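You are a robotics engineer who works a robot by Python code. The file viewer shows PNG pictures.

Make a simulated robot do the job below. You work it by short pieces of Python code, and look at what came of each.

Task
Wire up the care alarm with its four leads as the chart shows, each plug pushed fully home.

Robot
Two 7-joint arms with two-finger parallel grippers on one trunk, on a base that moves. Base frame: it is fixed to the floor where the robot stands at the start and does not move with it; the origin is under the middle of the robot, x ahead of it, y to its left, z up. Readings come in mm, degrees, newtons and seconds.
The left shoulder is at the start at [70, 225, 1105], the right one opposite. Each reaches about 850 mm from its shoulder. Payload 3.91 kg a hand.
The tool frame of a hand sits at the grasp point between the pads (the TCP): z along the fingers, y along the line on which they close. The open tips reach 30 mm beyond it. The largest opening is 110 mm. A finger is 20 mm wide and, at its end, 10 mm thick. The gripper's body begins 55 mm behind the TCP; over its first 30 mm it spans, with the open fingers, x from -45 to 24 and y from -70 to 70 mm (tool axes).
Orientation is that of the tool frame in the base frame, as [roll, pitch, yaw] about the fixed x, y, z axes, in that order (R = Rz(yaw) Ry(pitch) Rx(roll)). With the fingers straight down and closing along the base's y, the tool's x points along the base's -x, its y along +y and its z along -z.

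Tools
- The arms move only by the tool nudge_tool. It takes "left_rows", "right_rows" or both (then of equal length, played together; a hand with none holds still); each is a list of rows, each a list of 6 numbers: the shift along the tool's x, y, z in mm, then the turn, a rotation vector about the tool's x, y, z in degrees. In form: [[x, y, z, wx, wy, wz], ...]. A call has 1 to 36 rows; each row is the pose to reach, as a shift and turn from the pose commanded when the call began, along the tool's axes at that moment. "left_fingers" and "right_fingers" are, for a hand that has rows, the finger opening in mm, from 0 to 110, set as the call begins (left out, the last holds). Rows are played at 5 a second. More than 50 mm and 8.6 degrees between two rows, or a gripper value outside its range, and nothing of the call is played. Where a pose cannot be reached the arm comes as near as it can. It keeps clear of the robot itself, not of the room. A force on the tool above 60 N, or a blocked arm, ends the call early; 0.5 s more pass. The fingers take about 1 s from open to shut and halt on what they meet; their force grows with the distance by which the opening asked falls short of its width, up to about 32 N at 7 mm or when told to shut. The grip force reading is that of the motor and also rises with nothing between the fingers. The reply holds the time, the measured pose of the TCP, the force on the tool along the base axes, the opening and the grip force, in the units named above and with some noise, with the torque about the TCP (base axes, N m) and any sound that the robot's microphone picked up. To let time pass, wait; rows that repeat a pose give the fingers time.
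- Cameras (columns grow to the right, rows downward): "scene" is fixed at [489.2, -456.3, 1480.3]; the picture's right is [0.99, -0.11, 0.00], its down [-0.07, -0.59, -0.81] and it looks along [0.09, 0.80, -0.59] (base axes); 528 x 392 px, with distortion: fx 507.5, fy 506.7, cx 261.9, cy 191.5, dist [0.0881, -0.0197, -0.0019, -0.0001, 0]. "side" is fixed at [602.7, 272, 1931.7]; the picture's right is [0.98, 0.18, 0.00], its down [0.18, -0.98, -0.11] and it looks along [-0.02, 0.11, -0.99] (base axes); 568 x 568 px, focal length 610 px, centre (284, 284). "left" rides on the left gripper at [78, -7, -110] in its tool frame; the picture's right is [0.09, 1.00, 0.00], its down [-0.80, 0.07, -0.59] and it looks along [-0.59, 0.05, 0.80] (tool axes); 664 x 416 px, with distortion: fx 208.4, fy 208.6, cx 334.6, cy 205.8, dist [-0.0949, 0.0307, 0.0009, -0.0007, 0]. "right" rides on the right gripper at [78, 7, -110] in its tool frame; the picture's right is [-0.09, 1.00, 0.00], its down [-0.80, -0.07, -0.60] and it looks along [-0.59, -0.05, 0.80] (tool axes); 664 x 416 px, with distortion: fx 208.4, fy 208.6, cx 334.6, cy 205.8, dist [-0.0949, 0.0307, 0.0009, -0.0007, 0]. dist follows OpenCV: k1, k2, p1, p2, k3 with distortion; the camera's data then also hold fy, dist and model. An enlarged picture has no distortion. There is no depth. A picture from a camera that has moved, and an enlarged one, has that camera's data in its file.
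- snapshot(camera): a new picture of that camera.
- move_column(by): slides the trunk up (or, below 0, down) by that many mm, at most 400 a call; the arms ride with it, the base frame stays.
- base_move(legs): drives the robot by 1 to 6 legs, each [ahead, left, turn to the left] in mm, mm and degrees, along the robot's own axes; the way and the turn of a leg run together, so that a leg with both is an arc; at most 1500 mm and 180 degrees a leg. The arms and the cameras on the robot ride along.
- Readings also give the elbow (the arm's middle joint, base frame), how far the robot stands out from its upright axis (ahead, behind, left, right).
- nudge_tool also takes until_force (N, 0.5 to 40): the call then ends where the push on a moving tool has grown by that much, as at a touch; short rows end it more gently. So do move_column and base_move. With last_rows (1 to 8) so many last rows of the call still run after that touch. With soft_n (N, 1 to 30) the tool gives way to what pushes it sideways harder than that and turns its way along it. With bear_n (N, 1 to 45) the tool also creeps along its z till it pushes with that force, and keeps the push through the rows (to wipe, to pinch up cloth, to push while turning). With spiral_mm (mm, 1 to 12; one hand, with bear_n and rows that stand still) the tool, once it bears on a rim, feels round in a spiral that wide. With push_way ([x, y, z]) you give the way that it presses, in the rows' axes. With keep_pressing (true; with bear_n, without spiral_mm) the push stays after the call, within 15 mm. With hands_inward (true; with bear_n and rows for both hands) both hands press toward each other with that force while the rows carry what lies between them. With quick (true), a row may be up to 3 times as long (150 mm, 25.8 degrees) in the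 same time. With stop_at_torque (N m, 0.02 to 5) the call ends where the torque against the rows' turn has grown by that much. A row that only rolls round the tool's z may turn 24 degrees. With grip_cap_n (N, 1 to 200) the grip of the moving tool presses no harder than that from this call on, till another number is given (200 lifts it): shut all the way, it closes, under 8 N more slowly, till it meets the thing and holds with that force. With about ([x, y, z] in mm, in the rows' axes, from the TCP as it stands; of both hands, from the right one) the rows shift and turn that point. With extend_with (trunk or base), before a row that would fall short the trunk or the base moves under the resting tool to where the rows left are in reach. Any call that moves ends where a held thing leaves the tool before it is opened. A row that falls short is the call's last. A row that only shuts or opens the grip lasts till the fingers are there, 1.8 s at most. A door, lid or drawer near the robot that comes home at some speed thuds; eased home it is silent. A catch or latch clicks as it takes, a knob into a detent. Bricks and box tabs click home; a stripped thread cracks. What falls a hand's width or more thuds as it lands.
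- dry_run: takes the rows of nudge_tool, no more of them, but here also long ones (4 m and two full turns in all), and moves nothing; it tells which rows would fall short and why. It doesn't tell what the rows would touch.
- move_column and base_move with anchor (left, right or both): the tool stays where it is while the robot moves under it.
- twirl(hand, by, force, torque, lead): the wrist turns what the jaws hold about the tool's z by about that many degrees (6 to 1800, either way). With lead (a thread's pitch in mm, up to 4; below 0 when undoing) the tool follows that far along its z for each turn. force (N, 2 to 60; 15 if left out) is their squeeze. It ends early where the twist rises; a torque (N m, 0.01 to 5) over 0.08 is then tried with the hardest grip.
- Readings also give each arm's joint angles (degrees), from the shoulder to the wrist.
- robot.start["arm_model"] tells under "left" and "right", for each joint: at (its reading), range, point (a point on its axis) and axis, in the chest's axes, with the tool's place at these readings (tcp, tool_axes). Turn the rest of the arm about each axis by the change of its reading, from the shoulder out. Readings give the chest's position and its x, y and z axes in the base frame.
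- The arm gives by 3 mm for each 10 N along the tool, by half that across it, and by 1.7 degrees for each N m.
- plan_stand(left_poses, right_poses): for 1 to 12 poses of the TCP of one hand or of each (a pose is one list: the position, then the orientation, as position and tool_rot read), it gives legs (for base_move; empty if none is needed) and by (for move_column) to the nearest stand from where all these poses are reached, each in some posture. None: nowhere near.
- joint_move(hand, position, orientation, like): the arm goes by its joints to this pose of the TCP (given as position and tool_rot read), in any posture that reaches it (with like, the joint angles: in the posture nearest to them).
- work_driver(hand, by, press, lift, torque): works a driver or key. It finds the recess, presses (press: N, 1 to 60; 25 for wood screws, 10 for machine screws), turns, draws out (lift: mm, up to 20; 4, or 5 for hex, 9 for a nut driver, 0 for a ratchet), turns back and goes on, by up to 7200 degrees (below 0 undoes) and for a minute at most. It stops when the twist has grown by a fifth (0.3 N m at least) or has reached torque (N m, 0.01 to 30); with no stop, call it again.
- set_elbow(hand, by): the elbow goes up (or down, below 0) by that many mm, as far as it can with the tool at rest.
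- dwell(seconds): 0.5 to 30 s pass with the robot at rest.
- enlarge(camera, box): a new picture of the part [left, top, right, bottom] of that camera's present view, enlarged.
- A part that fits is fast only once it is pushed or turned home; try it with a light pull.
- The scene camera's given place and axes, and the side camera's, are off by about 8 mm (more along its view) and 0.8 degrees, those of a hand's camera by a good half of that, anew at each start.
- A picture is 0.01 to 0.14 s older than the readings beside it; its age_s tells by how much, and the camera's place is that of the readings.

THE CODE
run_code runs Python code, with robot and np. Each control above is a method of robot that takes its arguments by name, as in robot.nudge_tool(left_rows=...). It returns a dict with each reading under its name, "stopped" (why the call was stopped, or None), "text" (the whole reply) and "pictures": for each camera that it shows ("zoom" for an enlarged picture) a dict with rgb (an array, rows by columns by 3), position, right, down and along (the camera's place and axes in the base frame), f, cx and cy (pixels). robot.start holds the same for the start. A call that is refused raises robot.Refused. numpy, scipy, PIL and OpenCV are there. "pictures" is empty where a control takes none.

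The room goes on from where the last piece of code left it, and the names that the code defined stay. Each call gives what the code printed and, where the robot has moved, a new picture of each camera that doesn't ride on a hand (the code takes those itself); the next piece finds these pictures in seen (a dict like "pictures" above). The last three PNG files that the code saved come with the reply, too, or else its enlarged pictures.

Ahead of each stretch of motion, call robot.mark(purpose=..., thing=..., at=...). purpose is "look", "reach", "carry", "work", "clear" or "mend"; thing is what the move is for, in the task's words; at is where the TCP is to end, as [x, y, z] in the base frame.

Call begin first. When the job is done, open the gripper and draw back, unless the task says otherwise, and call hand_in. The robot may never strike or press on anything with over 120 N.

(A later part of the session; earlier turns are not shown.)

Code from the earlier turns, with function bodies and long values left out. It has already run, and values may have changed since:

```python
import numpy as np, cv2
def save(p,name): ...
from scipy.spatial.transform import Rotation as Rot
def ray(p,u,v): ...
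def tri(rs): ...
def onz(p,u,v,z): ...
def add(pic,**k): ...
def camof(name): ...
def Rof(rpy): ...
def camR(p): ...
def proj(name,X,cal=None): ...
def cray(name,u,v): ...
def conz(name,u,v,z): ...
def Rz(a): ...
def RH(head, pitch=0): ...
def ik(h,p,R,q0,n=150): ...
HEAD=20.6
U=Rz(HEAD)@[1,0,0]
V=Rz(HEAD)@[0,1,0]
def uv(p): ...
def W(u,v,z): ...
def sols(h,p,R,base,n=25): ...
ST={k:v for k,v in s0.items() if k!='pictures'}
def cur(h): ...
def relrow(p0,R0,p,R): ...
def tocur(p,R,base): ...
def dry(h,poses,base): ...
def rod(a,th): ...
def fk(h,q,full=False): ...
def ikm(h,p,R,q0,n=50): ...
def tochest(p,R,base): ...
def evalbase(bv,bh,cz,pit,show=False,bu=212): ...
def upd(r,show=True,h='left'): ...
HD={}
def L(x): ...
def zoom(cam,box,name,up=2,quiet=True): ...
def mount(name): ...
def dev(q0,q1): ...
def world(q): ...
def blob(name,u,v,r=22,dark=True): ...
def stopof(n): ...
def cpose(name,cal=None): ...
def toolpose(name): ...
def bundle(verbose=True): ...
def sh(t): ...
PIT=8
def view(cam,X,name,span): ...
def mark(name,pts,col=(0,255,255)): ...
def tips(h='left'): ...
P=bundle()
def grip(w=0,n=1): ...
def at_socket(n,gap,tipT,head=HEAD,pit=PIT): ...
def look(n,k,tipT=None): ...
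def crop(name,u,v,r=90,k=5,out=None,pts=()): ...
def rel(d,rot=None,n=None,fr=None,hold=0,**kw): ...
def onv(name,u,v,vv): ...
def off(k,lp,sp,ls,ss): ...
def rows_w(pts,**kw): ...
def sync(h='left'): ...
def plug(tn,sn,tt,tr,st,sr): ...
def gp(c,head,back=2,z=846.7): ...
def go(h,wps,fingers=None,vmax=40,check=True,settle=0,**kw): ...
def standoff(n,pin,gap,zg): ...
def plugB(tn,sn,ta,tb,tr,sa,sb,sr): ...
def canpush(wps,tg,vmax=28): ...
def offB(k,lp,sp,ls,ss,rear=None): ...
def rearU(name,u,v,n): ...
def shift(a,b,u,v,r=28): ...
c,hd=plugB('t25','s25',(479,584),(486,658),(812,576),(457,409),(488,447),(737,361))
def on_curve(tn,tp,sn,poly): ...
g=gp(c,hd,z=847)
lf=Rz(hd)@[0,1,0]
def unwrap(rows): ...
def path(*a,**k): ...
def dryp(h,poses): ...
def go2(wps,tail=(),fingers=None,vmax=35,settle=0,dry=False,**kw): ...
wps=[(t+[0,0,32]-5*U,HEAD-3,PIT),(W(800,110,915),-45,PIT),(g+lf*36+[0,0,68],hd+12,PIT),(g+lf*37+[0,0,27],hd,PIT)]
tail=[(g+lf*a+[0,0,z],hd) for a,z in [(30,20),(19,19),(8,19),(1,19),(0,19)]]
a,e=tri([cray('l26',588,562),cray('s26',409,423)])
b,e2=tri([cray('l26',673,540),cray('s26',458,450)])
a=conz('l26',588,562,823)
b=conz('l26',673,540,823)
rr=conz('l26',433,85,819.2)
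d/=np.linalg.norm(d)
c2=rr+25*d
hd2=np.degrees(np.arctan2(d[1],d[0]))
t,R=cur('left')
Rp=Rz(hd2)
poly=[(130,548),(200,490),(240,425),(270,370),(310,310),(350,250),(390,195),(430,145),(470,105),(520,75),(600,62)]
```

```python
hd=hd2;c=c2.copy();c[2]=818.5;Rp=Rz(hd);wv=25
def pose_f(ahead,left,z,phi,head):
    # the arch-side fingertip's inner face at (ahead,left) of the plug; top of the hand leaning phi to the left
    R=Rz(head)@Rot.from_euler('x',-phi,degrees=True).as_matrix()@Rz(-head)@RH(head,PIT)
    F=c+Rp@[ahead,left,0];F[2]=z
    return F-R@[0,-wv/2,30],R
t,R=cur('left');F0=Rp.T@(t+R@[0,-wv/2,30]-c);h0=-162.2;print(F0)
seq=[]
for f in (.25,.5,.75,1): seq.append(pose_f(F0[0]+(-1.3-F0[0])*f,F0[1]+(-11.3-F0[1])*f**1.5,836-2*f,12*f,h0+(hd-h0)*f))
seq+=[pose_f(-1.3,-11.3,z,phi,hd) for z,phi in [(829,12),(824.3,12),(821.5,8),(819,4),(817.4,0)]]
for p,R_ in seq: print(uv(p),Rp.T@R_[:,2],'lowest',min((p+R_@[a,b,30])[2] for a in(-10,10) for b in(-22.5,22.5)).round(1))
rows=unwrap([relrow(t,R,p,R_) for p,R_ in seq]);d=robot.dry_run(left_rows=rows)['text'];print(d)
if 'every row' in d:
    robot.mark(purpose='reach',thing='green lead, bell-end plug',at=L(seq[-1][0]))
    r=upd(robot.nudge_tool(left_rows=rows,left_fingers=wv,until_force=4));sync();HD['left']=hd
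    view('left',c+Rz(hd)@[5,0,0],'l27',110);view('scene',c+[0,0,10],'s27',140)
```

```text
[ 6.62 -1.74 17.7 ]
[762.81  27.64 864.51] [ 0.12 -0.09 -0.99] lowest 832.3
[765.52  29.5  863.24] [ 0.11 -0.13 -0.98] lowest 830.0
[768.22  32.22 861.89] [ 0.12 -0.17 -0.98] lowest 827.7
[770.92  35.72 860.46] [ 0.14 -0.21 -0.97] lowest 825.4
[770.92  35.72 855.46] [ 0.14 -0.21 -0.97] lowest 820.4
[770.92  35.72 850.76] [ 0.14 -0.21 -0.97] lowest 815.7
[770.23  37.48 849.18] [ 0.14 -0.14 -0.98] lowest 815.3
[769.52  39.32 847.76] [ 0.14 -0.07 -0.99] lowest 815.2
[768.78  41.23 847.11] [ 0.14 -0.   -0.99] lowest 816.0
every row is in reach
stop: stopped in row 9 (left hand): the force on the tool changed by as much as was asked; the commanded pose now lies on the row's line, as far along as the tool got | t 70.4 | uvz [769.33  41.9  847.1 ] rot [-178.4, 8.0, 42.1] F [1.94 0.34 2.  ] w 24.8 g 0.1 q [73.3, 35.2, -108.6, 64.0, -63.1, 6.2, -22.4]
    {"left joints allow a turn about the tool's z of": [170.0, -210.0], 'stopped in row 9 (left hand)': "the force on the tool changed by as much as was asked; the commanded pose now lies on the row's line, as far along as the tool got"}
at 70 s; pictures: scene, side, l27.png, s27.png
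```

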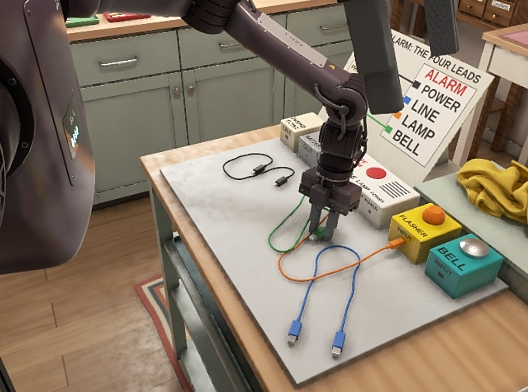

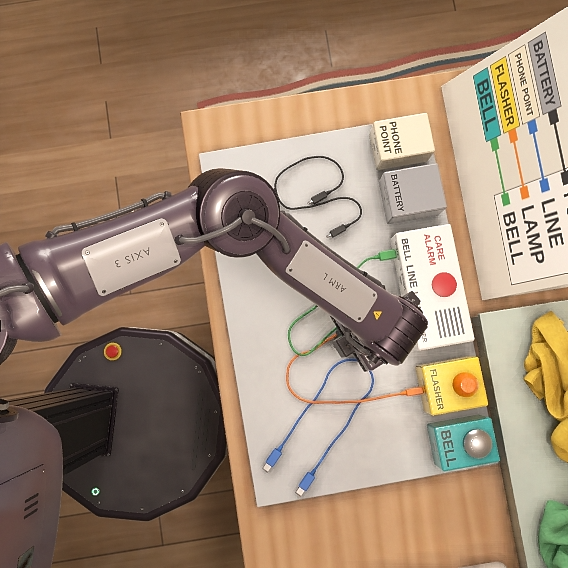

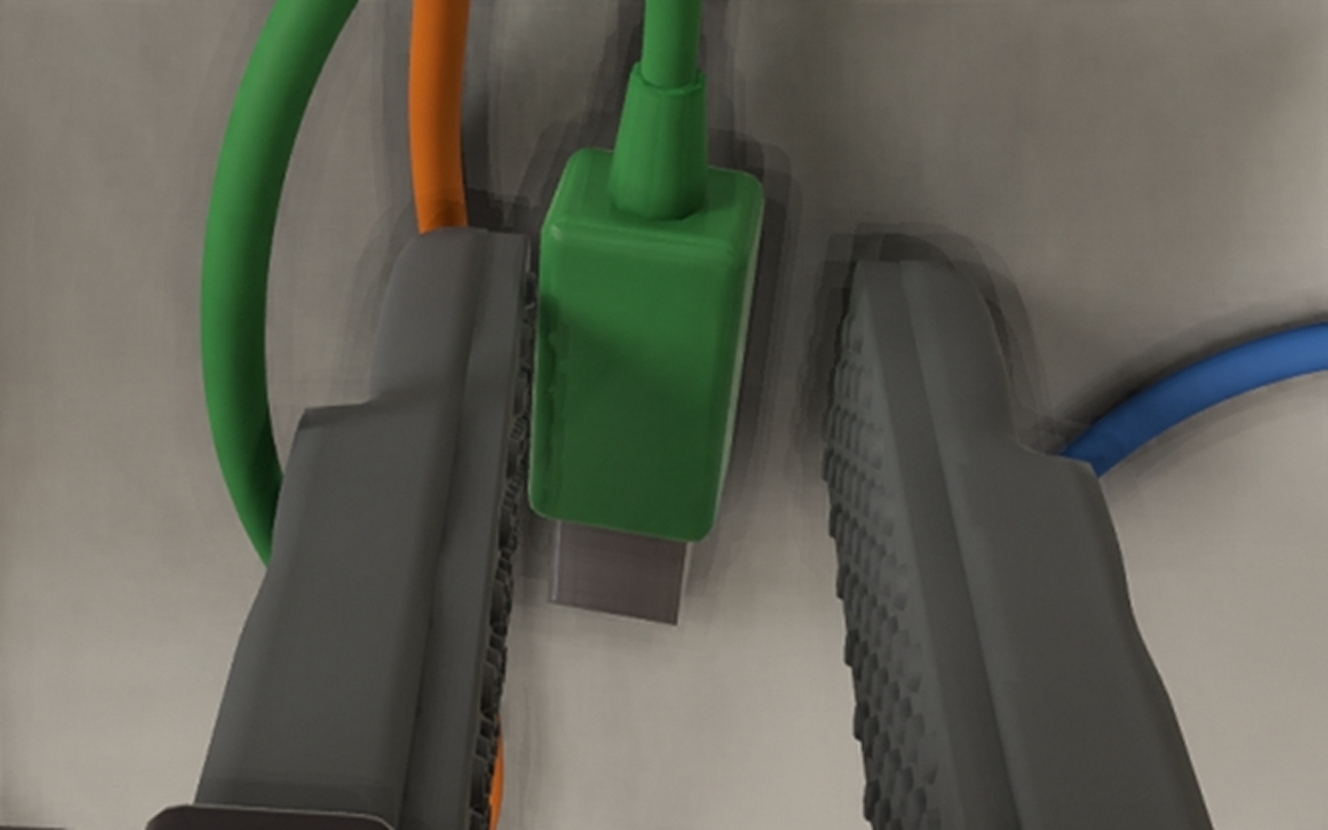

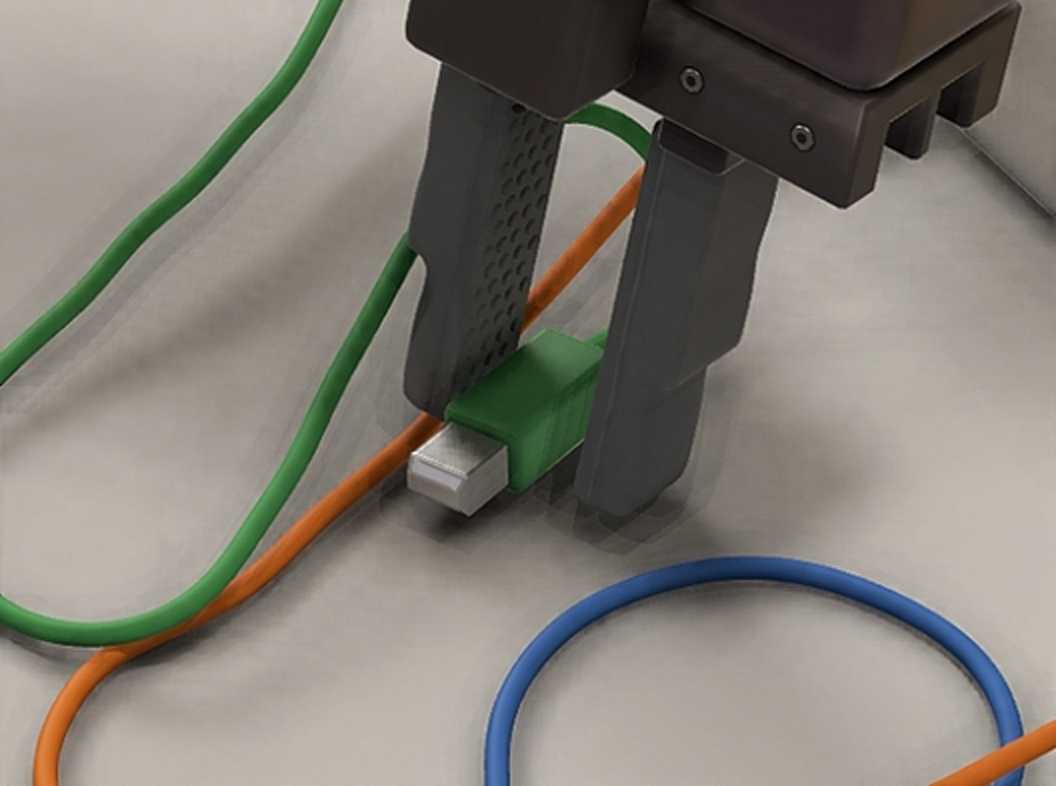

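```python
t,R=cur('left');Rt=RH(hd,PIT);p=t+Rp@[-2,0,1]+(R[:,2]-Rt[:,2])*25
r=upd(robot.nudge_tool(left_rows=[relrow(t,R,p,Rt)]))
grip(0);t,R=sync();print(uv(t))
view('left',c+Rz(hd)@[10,0,0],'l28',90);view('scene',c+[0,0,10],'s28',110)
```

```text
stop: None | t 71.7 | uvz [770.22  43.7  848.5 ] rot [-179.5, 8.2, 42.0] F [0.71 0.48 2.6 ] w 24.9 g 0.1 q [73.1, 36.1, -108.3, 64.3, -62.2, 6.6, -23.2]
    {"left joints allow a turn about the tool's z of": [170.0, -210.0]}
stop: None | t 72.6 | uvz [769.45  43.35 848.  ] rot [-179.2, 8.2, 42.1] F [-1.35  1.25  2.8 ] w 15.0 g 32.0 q [73.1, 35.9, -108.4, 64.1, -62.5, 6.6, -23.1]
    {'left_mean force': [-0.41, 0.25, 2.95], 'right_mean force': [0.23, 0.08, -0.26], "left joints allow a turn about the tool's z of": [170.0, -210.0]}
[769.22  43.56 847.85]
at 73 s; pictures: scene, side, l28.png, s28.png
```

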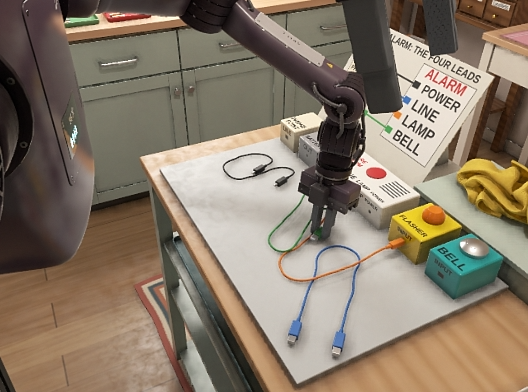

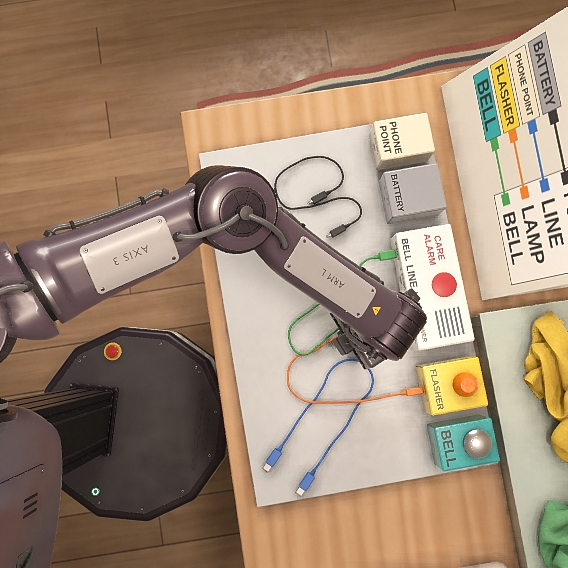

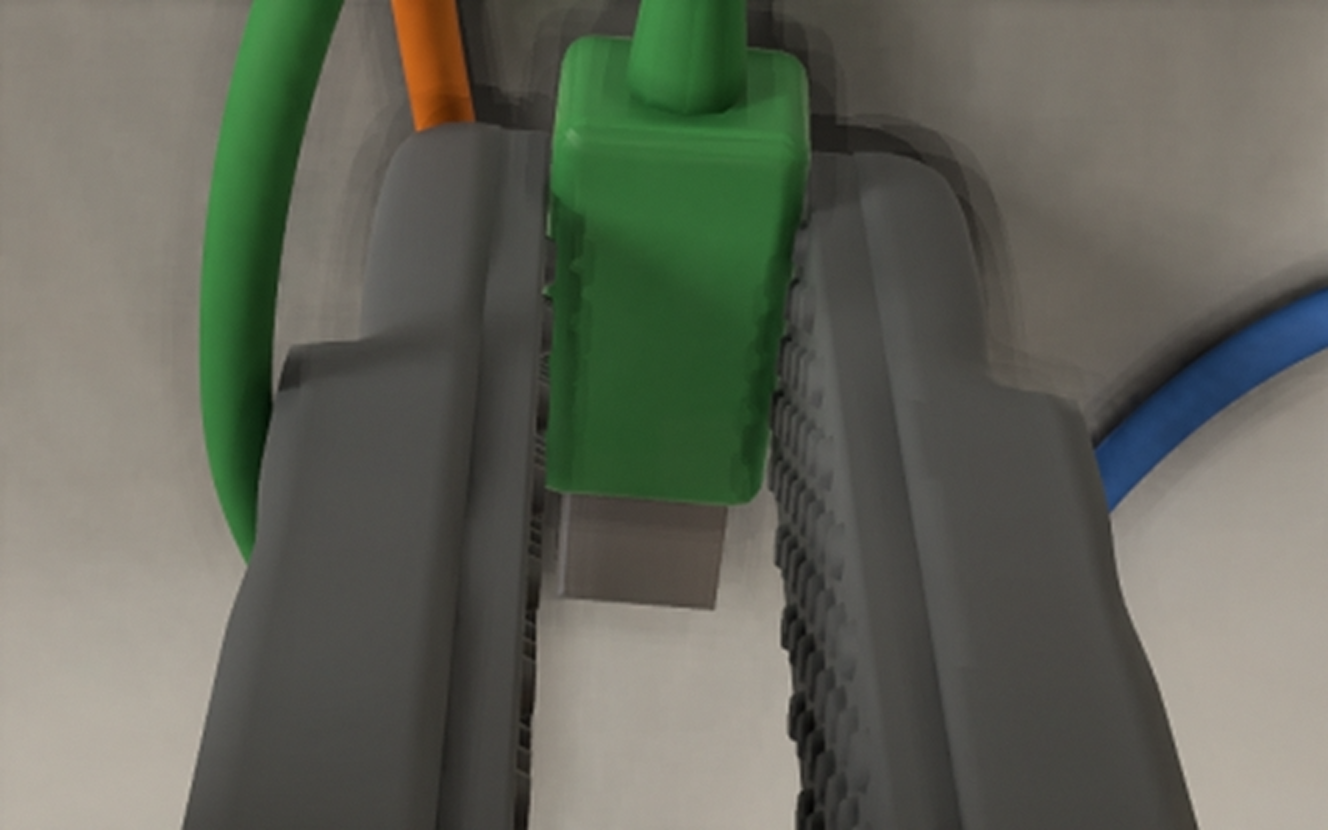

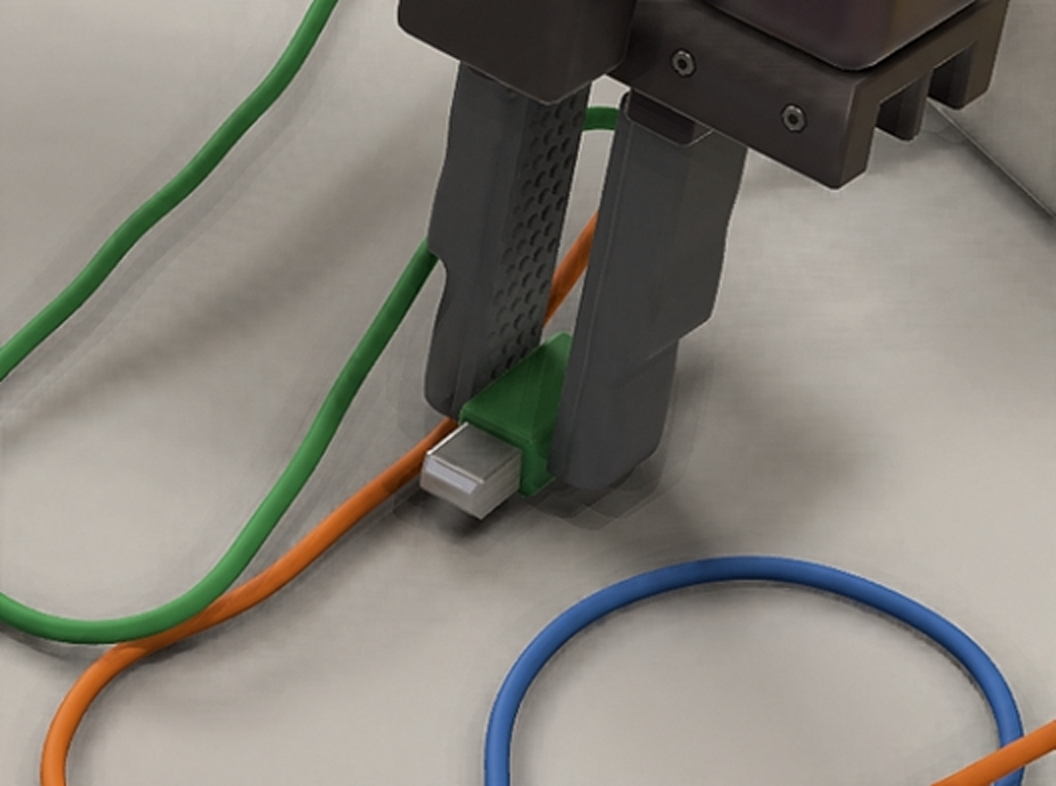

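```python
tg=standoff('BELL',12.6,3,846.3)
wps=[(t+[0,0,24],hd+4,PIT),(W(758,-50,898),-62,PIT),(tg-48*U+8*V+[0,0,9],HEAD-5,PIT),(tg-16*U,HEAD,PIT),(tg,HEAD,PIT)]
if canpush(wps,tg):
    robot.mark(purpose='carry',thing="green plug to the bell's input",at=L(tg))
    r=go('left',wps,vmax=28,settle=1)
    look('BELL',29)
```

```text
24 every row is in reach
stop: None | t 78.1 | uvz [ 845.27 -172.75  869.9 ] rot [-179.9, 8.1, -159.9] F [-0.46  0.49 -0.3 ] w 14.9 g 31.7 q [66.7, -5.8, -75.6, 13.8, -61.9, -24.2, 114.8]
    {"left joints allow a turn about the tool's z of": [340.0, -160.0]}
   at [ 845.19 -172.53  869.96] aim [ 842.71 -169.41  870.6 ]
l29 [[647.2, 534.0]]
s29 [[633.8, 347.9]]
at 78 s; pictures: scene, side, l29.png, s29.png
```

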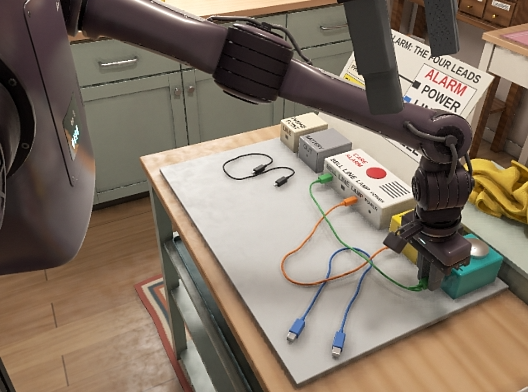

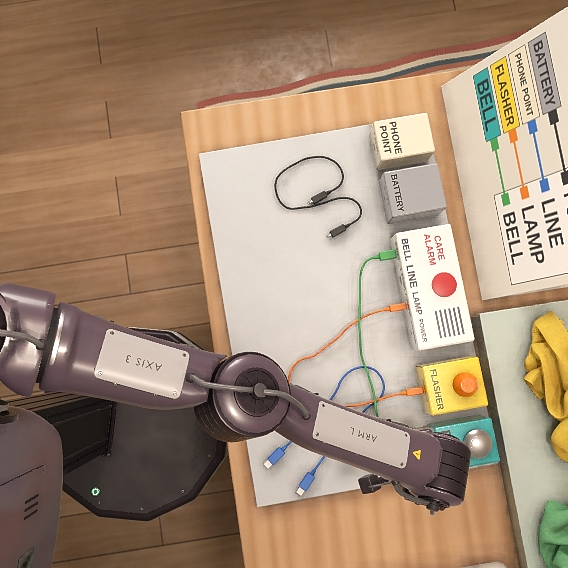

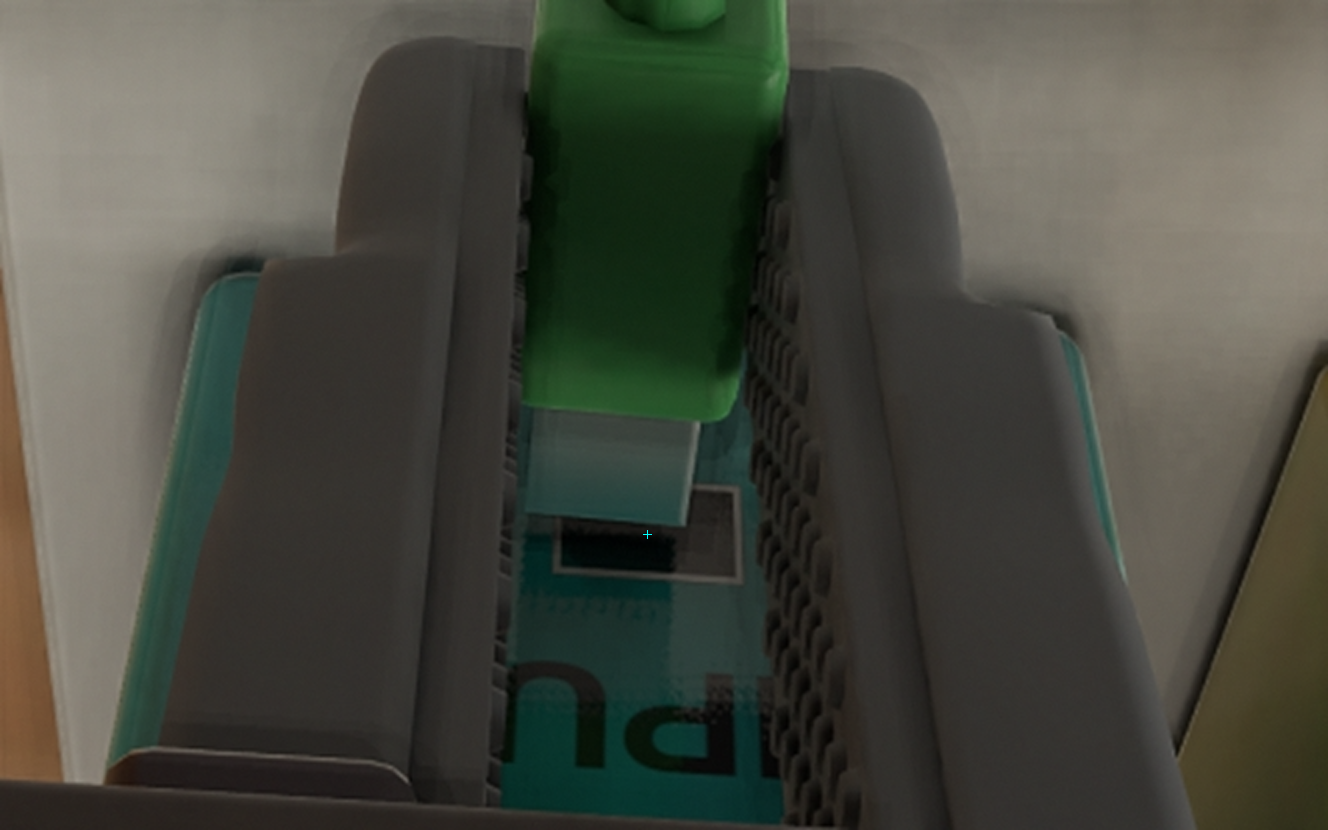

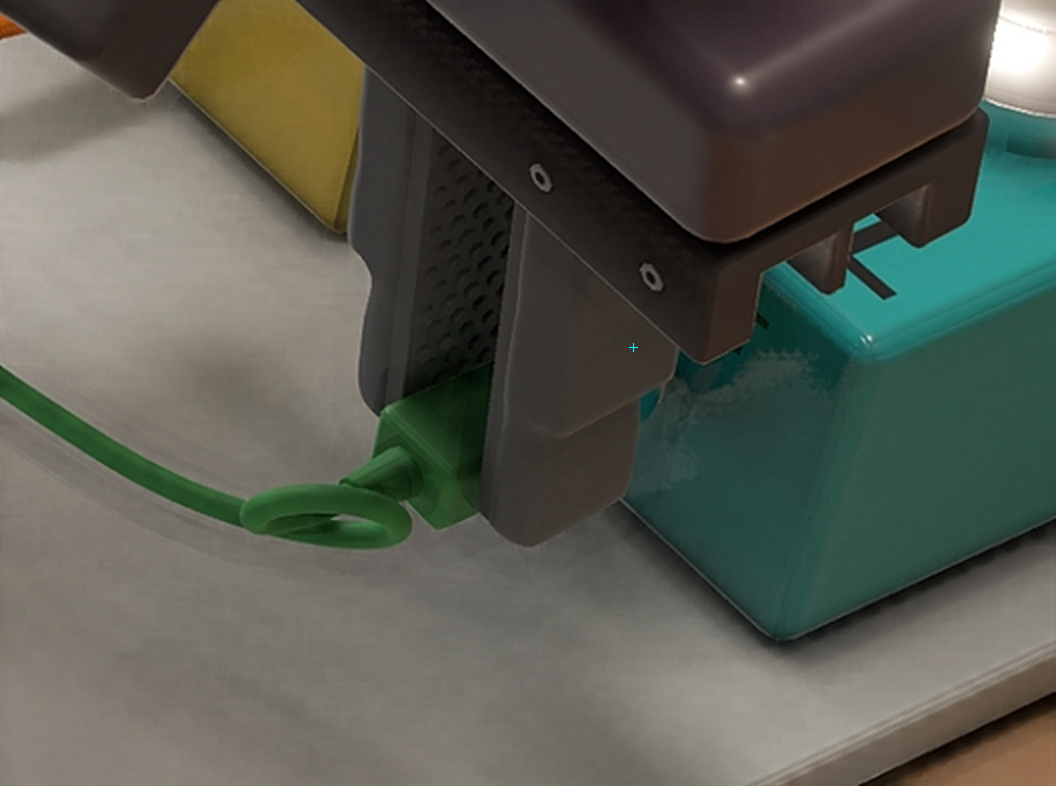

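```python
crop('s29',650,395,56,9);crop('l29',635,520,130,4);crop('s29',420,465,90,5,out='s29_r.png')
```

```text
s29 origin 594 353 scale 9
l29 origin 505 422 scale 4
s29 origin 330 397 scale 5
at 78 s; pictures: s29_c.png, l29_c.png, s29_r.png
```

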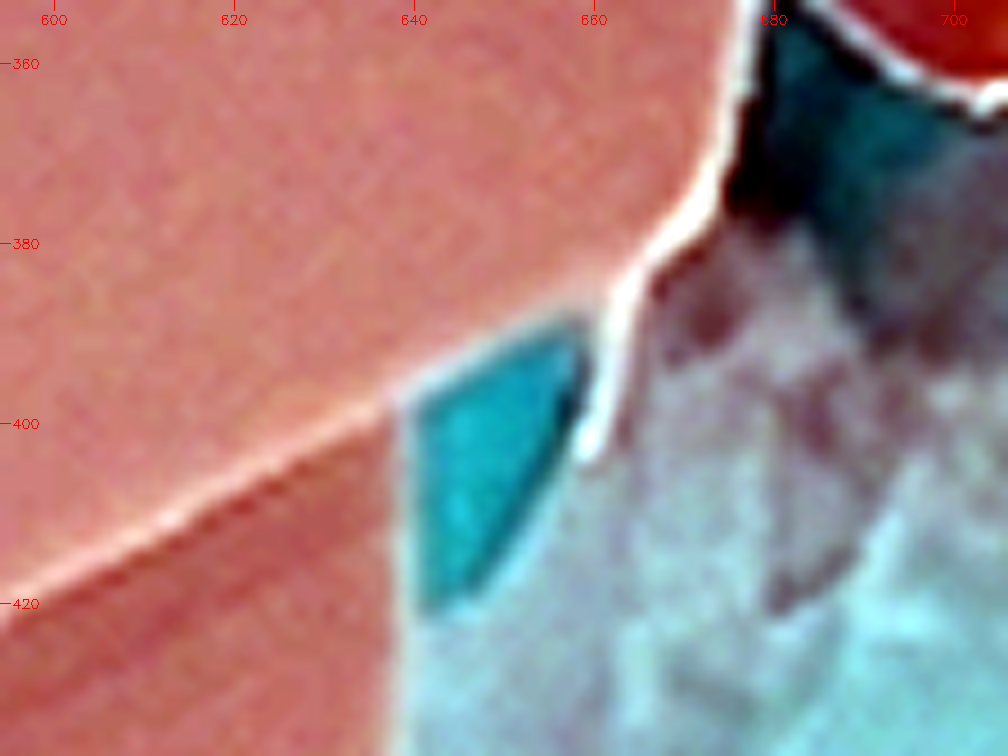

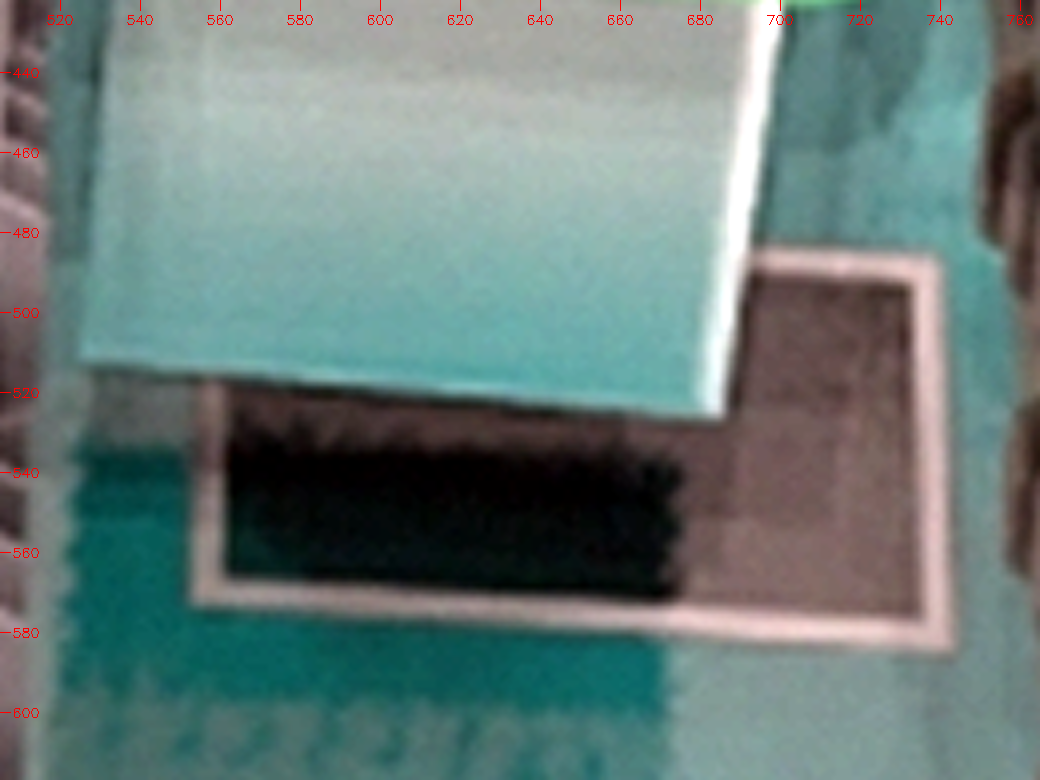

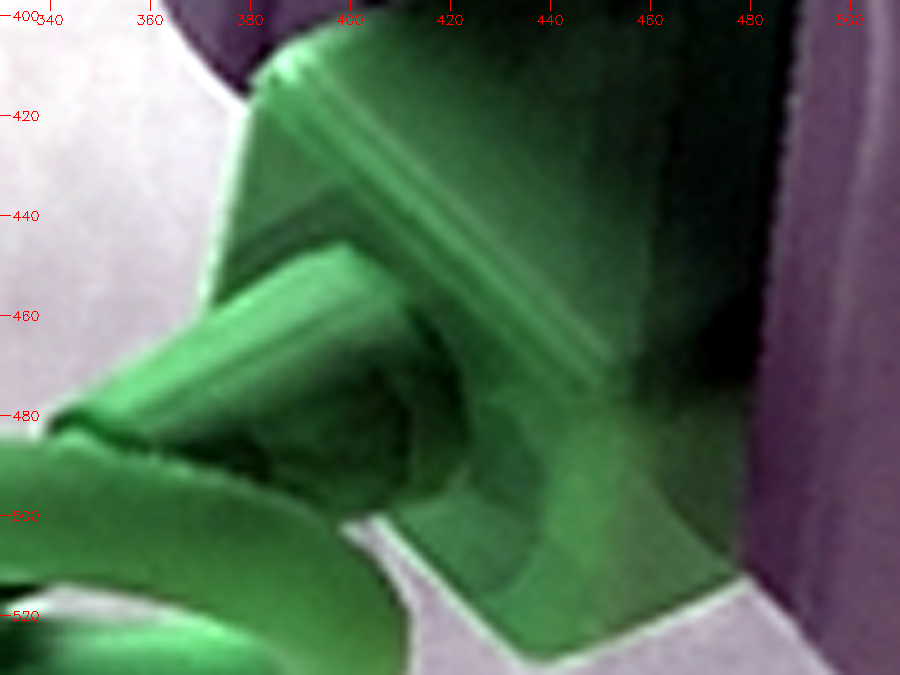

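```python
def onu(name,u,v,uu):
    o,d=cray(name,u,v);return o+d*(uu-o@U)/(d@U)
print('head height',onv('s19',606,368,171.9)[2]-onv('s19',604,403,171.9)[2],'socket',uv(onu('s19',640.5,363.5,880.4)-onu('s19',637.5,402,880.4)),uv(onu('s19',604,330,880.4)-onu('s19',640.5,363.5,880.4)))
def anchor(ln,n,ls):
    """shift of the hand camera that puts the socket's top edge where it is"""
    top=P[n]+[0,0,4.5];o,d=cray(ln,*np.mean(ls,0));x=o+d*((top-o)@d);return top-x
sh_=anchor('l29','BELL',[(561,565.5),(735.5,577)]);print('shift',uv(sh_))
o,d=cray('l29',525,512);o2,d2=cray('s29',647,420.5)
for hh in (7.7,8.0):
    x,e=tri([(o+sh_,d),(o2+[0,0,hh],d2)]);o3,d3=cray('l29',687,526);o3=o3+sh_;x3=o3+d3*(x[2]-o3[2])/d3[2]
    print(uv(x),uv(x3),e,'head->socket',uv(P['BELL']+[0,0,hh/2]-(x+x3)/2))
print('rear face centre',uv(onv('s29',404,472,(x+x3)@V/2)),uv(P['BELL']))
for p in [(561,565.5),(735.5,577),(732.5,493)]:
    o,d=cray('l29',*p);o=o+sh_;print(uv(o+d*(P['BELL']@U-o@U)/(d@U)))
```

```text
head height 8.168437215867584 socket [-0.    0.34  8.68] [ 0.   12.53  0.18]
shift [ 0.31 -0.06  0.31]
[ 874.88 -178.54  846.44] [ 875.6  -166.64  846.44] [0.2316255315649961, 0.2316255315647971] head->socket [4.67 3.48 0.01]
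[ 874.83 -178.53  846.63] [ 875.41 -166.66  846.63] [0.12668662046582058, 0.12668662046579454] head->socket [ 4.78  3.49 -0.03]
rear face centre [ 833.04 -172.59  842.05] [ 879.91 -169.11  842.6 ]
[ 879.91 -175.58  847.06]
[ 879.91 -162.62  847.14]
[ 879.91 -162.63  838.22]
at 78 s; pictures: none, as the robot has not moved
```

```python
def rows_h(pts,head,rot=(0,0,0),**kw):
    """pts: (u,v,z) offsets of the plug's head (base point head); rot: about U,V,z in degrees, done by the second row"""
    t,R=cur('left');rows=[]
    for i,p in enumerate(pts):
        Q=Rot.from_rotvec(W(*rot)*(.7 if i==0 else 1),degrees=True).as_matrix()
        rows.append(relrow(t,R,head+W(*p)+Q@(t-head),Q@R))
    r=upd(robot.nudge_tool(left_rows=rows,**kw));t2,R2=sync()
    print('   moved',uv(t2-t),'now',uv(t2),np.round(ST['left_tool_rot'],2),'M',r['left_moment']);return r
t,R=cur('left')
robot.mark(purpose='work',thing="green plug into the bell's input",at=L(t+W(15.3,3.5,0)))
r=rows_h([(.4,2.6,0),(1,3.5,0),(2,3.5,0),(3.3,3.5,0),(4.6,3.5,0)],W(877,-172.6,842.6),rot=(-1,0,.5),until_force=6)
look('BELL',30);crop('l30',650,520,130,4)
```

```text
stop: None | t 79.7 | uvz [ 849.05 -168.93  870.7 ] rot [-178.8, 8.2, -158.9] F [0.02 0.63 0.  ] w 14.9 g 31.8 q [66.5, -4.0, -75.8, 16.1, -61.7, -23.6, 116.1]
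    {"left joints allow a turn about the tool's z of": [340.0, -160.0]}
   moved [3.86 4.08 0.31] now [ 849.04 -168.45  870.27] [-178.91    8.29 -158.87] M [0.0, -0.03, 0.03]
l30 [[647.3, 541.0]]
s30 [[633.8, 347.9]]
l30 origin 520 422 scale 4
at 80 s; pictures: scene, side, l30.png, s30.png, l30_c.png
```

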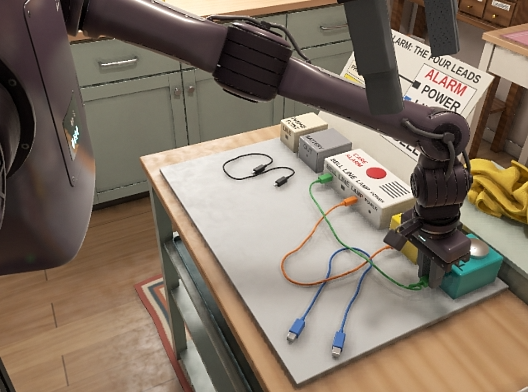

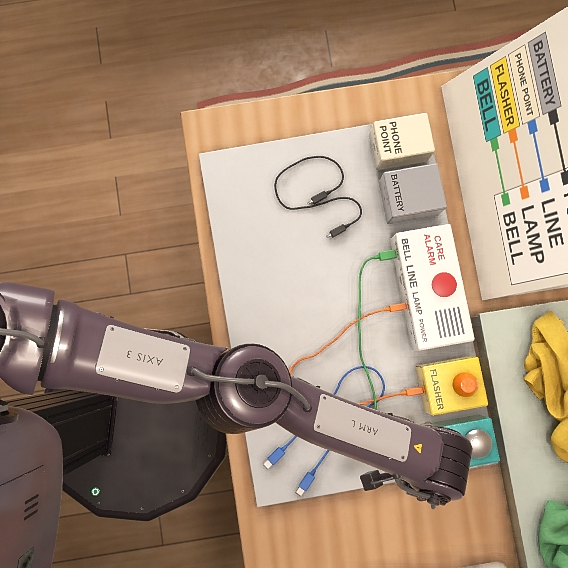

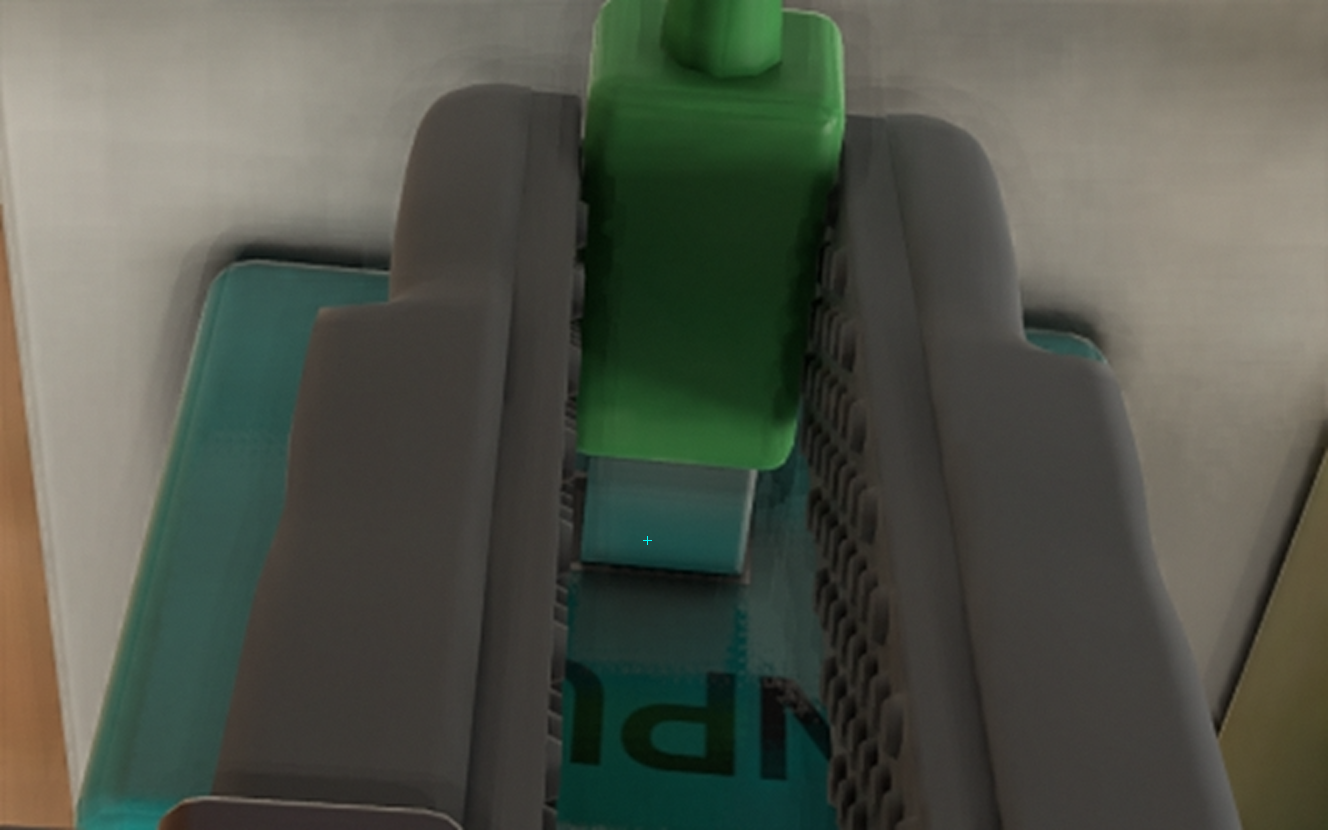

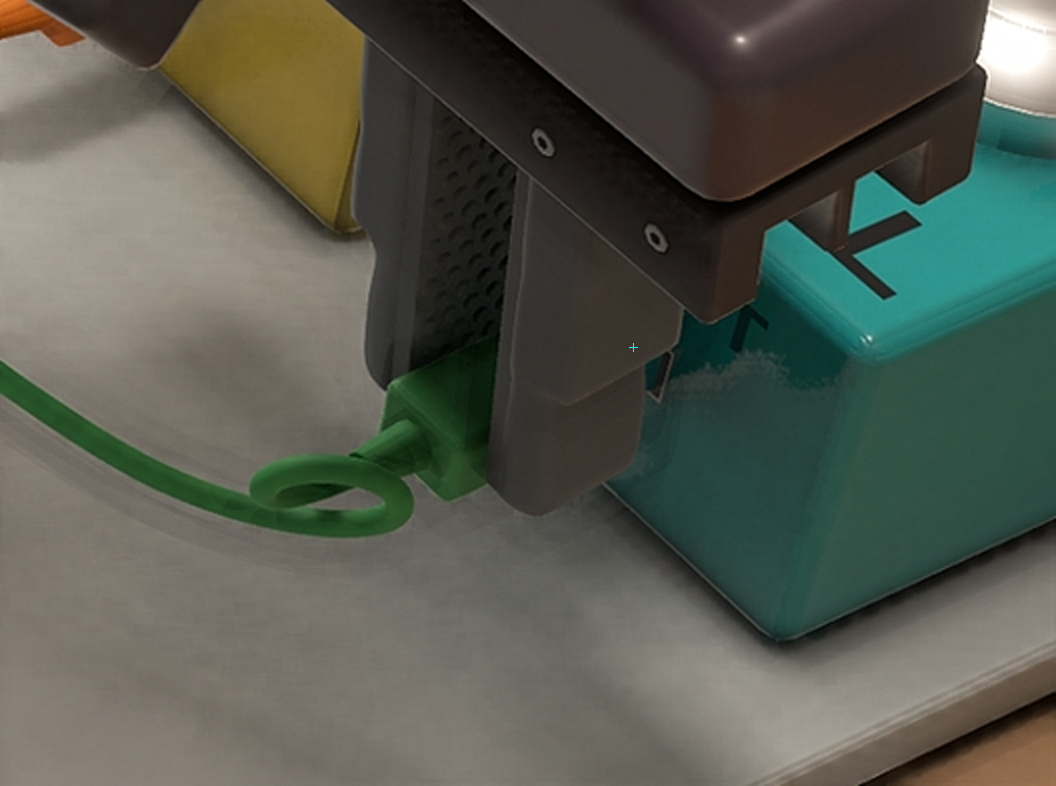

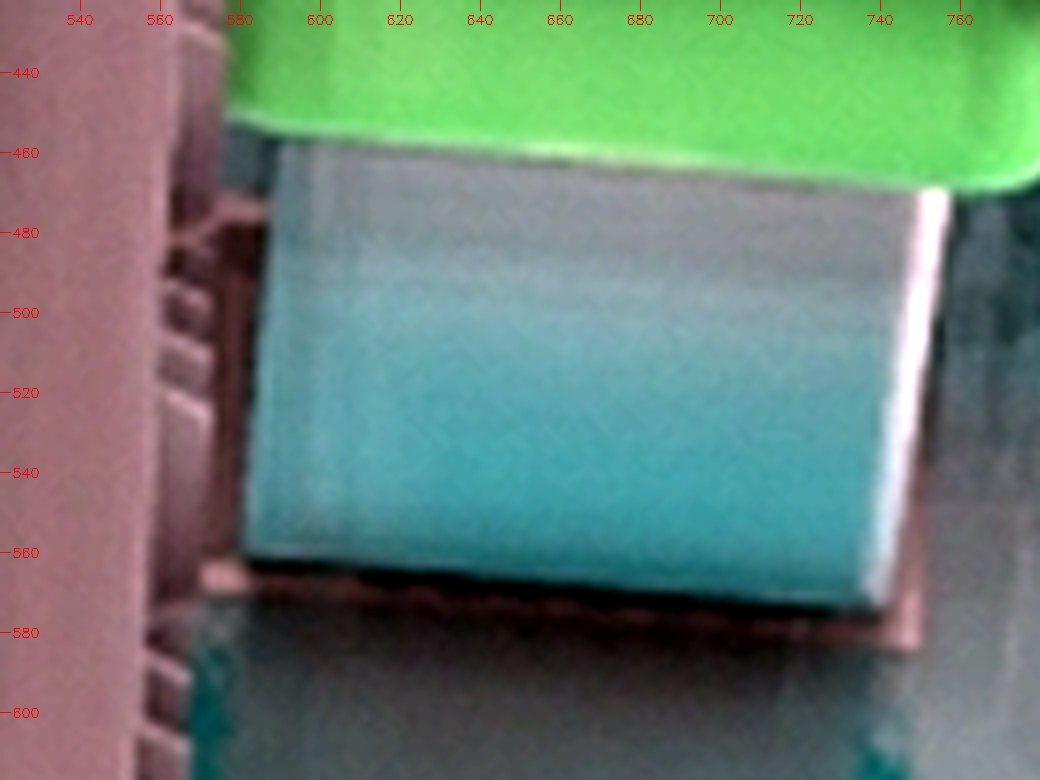

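```python
crop('s30',660,380,40,12)
```

```text
s30 origin 620 350 scale 12
at 80 s; pictures: s30_c.png
```

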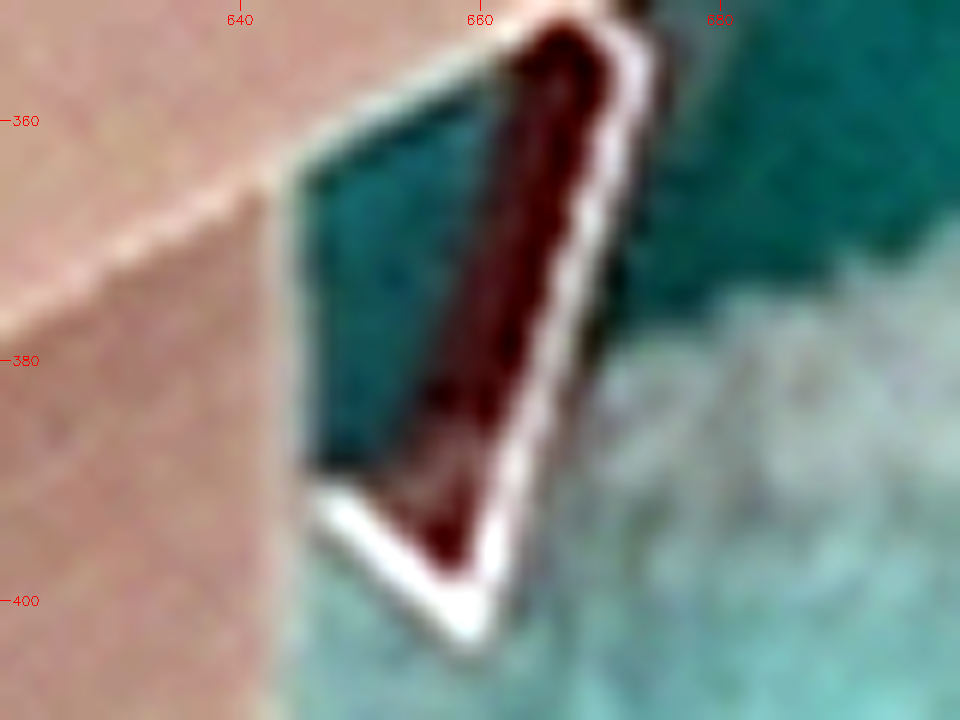

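```python
r=rows_w([(u,-.55,-.7) for u in (.2,1.5,3,4.8,6.6,8.4,10.2,12,13.5,15,16.3,17.6,18.8)],until_force=16)
look('BELL',31)
```

```text
stop: None | t 82.7 | uvz [ 862.42 -169.47  869.9 ] rot [-178.9, 7.5, -159.2] F [-10.47   0.84   3.2 ] w 14.9 g 32.5 q [62.5, -5.5, -43.2, 10.3, -48.7, -47.5, 87.0]
    {"left joints allow a turn about the tool's z of": [250.0, -170.0], 'heard': 'snap'}
   moved [12.8  -0.35  0.35] asked (18.8, -0.55, -0.7) now [ 861.85 -168.8   870.62] [-178.94    7.54 -159.22] M [-0.1, 0.23, 0.0] meanF [0. 0. 0.]
l31 [[647.4, 554.0]]
s31 [[633.8, 347.9]]
at 83 s; pictures: scene, side, l31.png, s31.png
```

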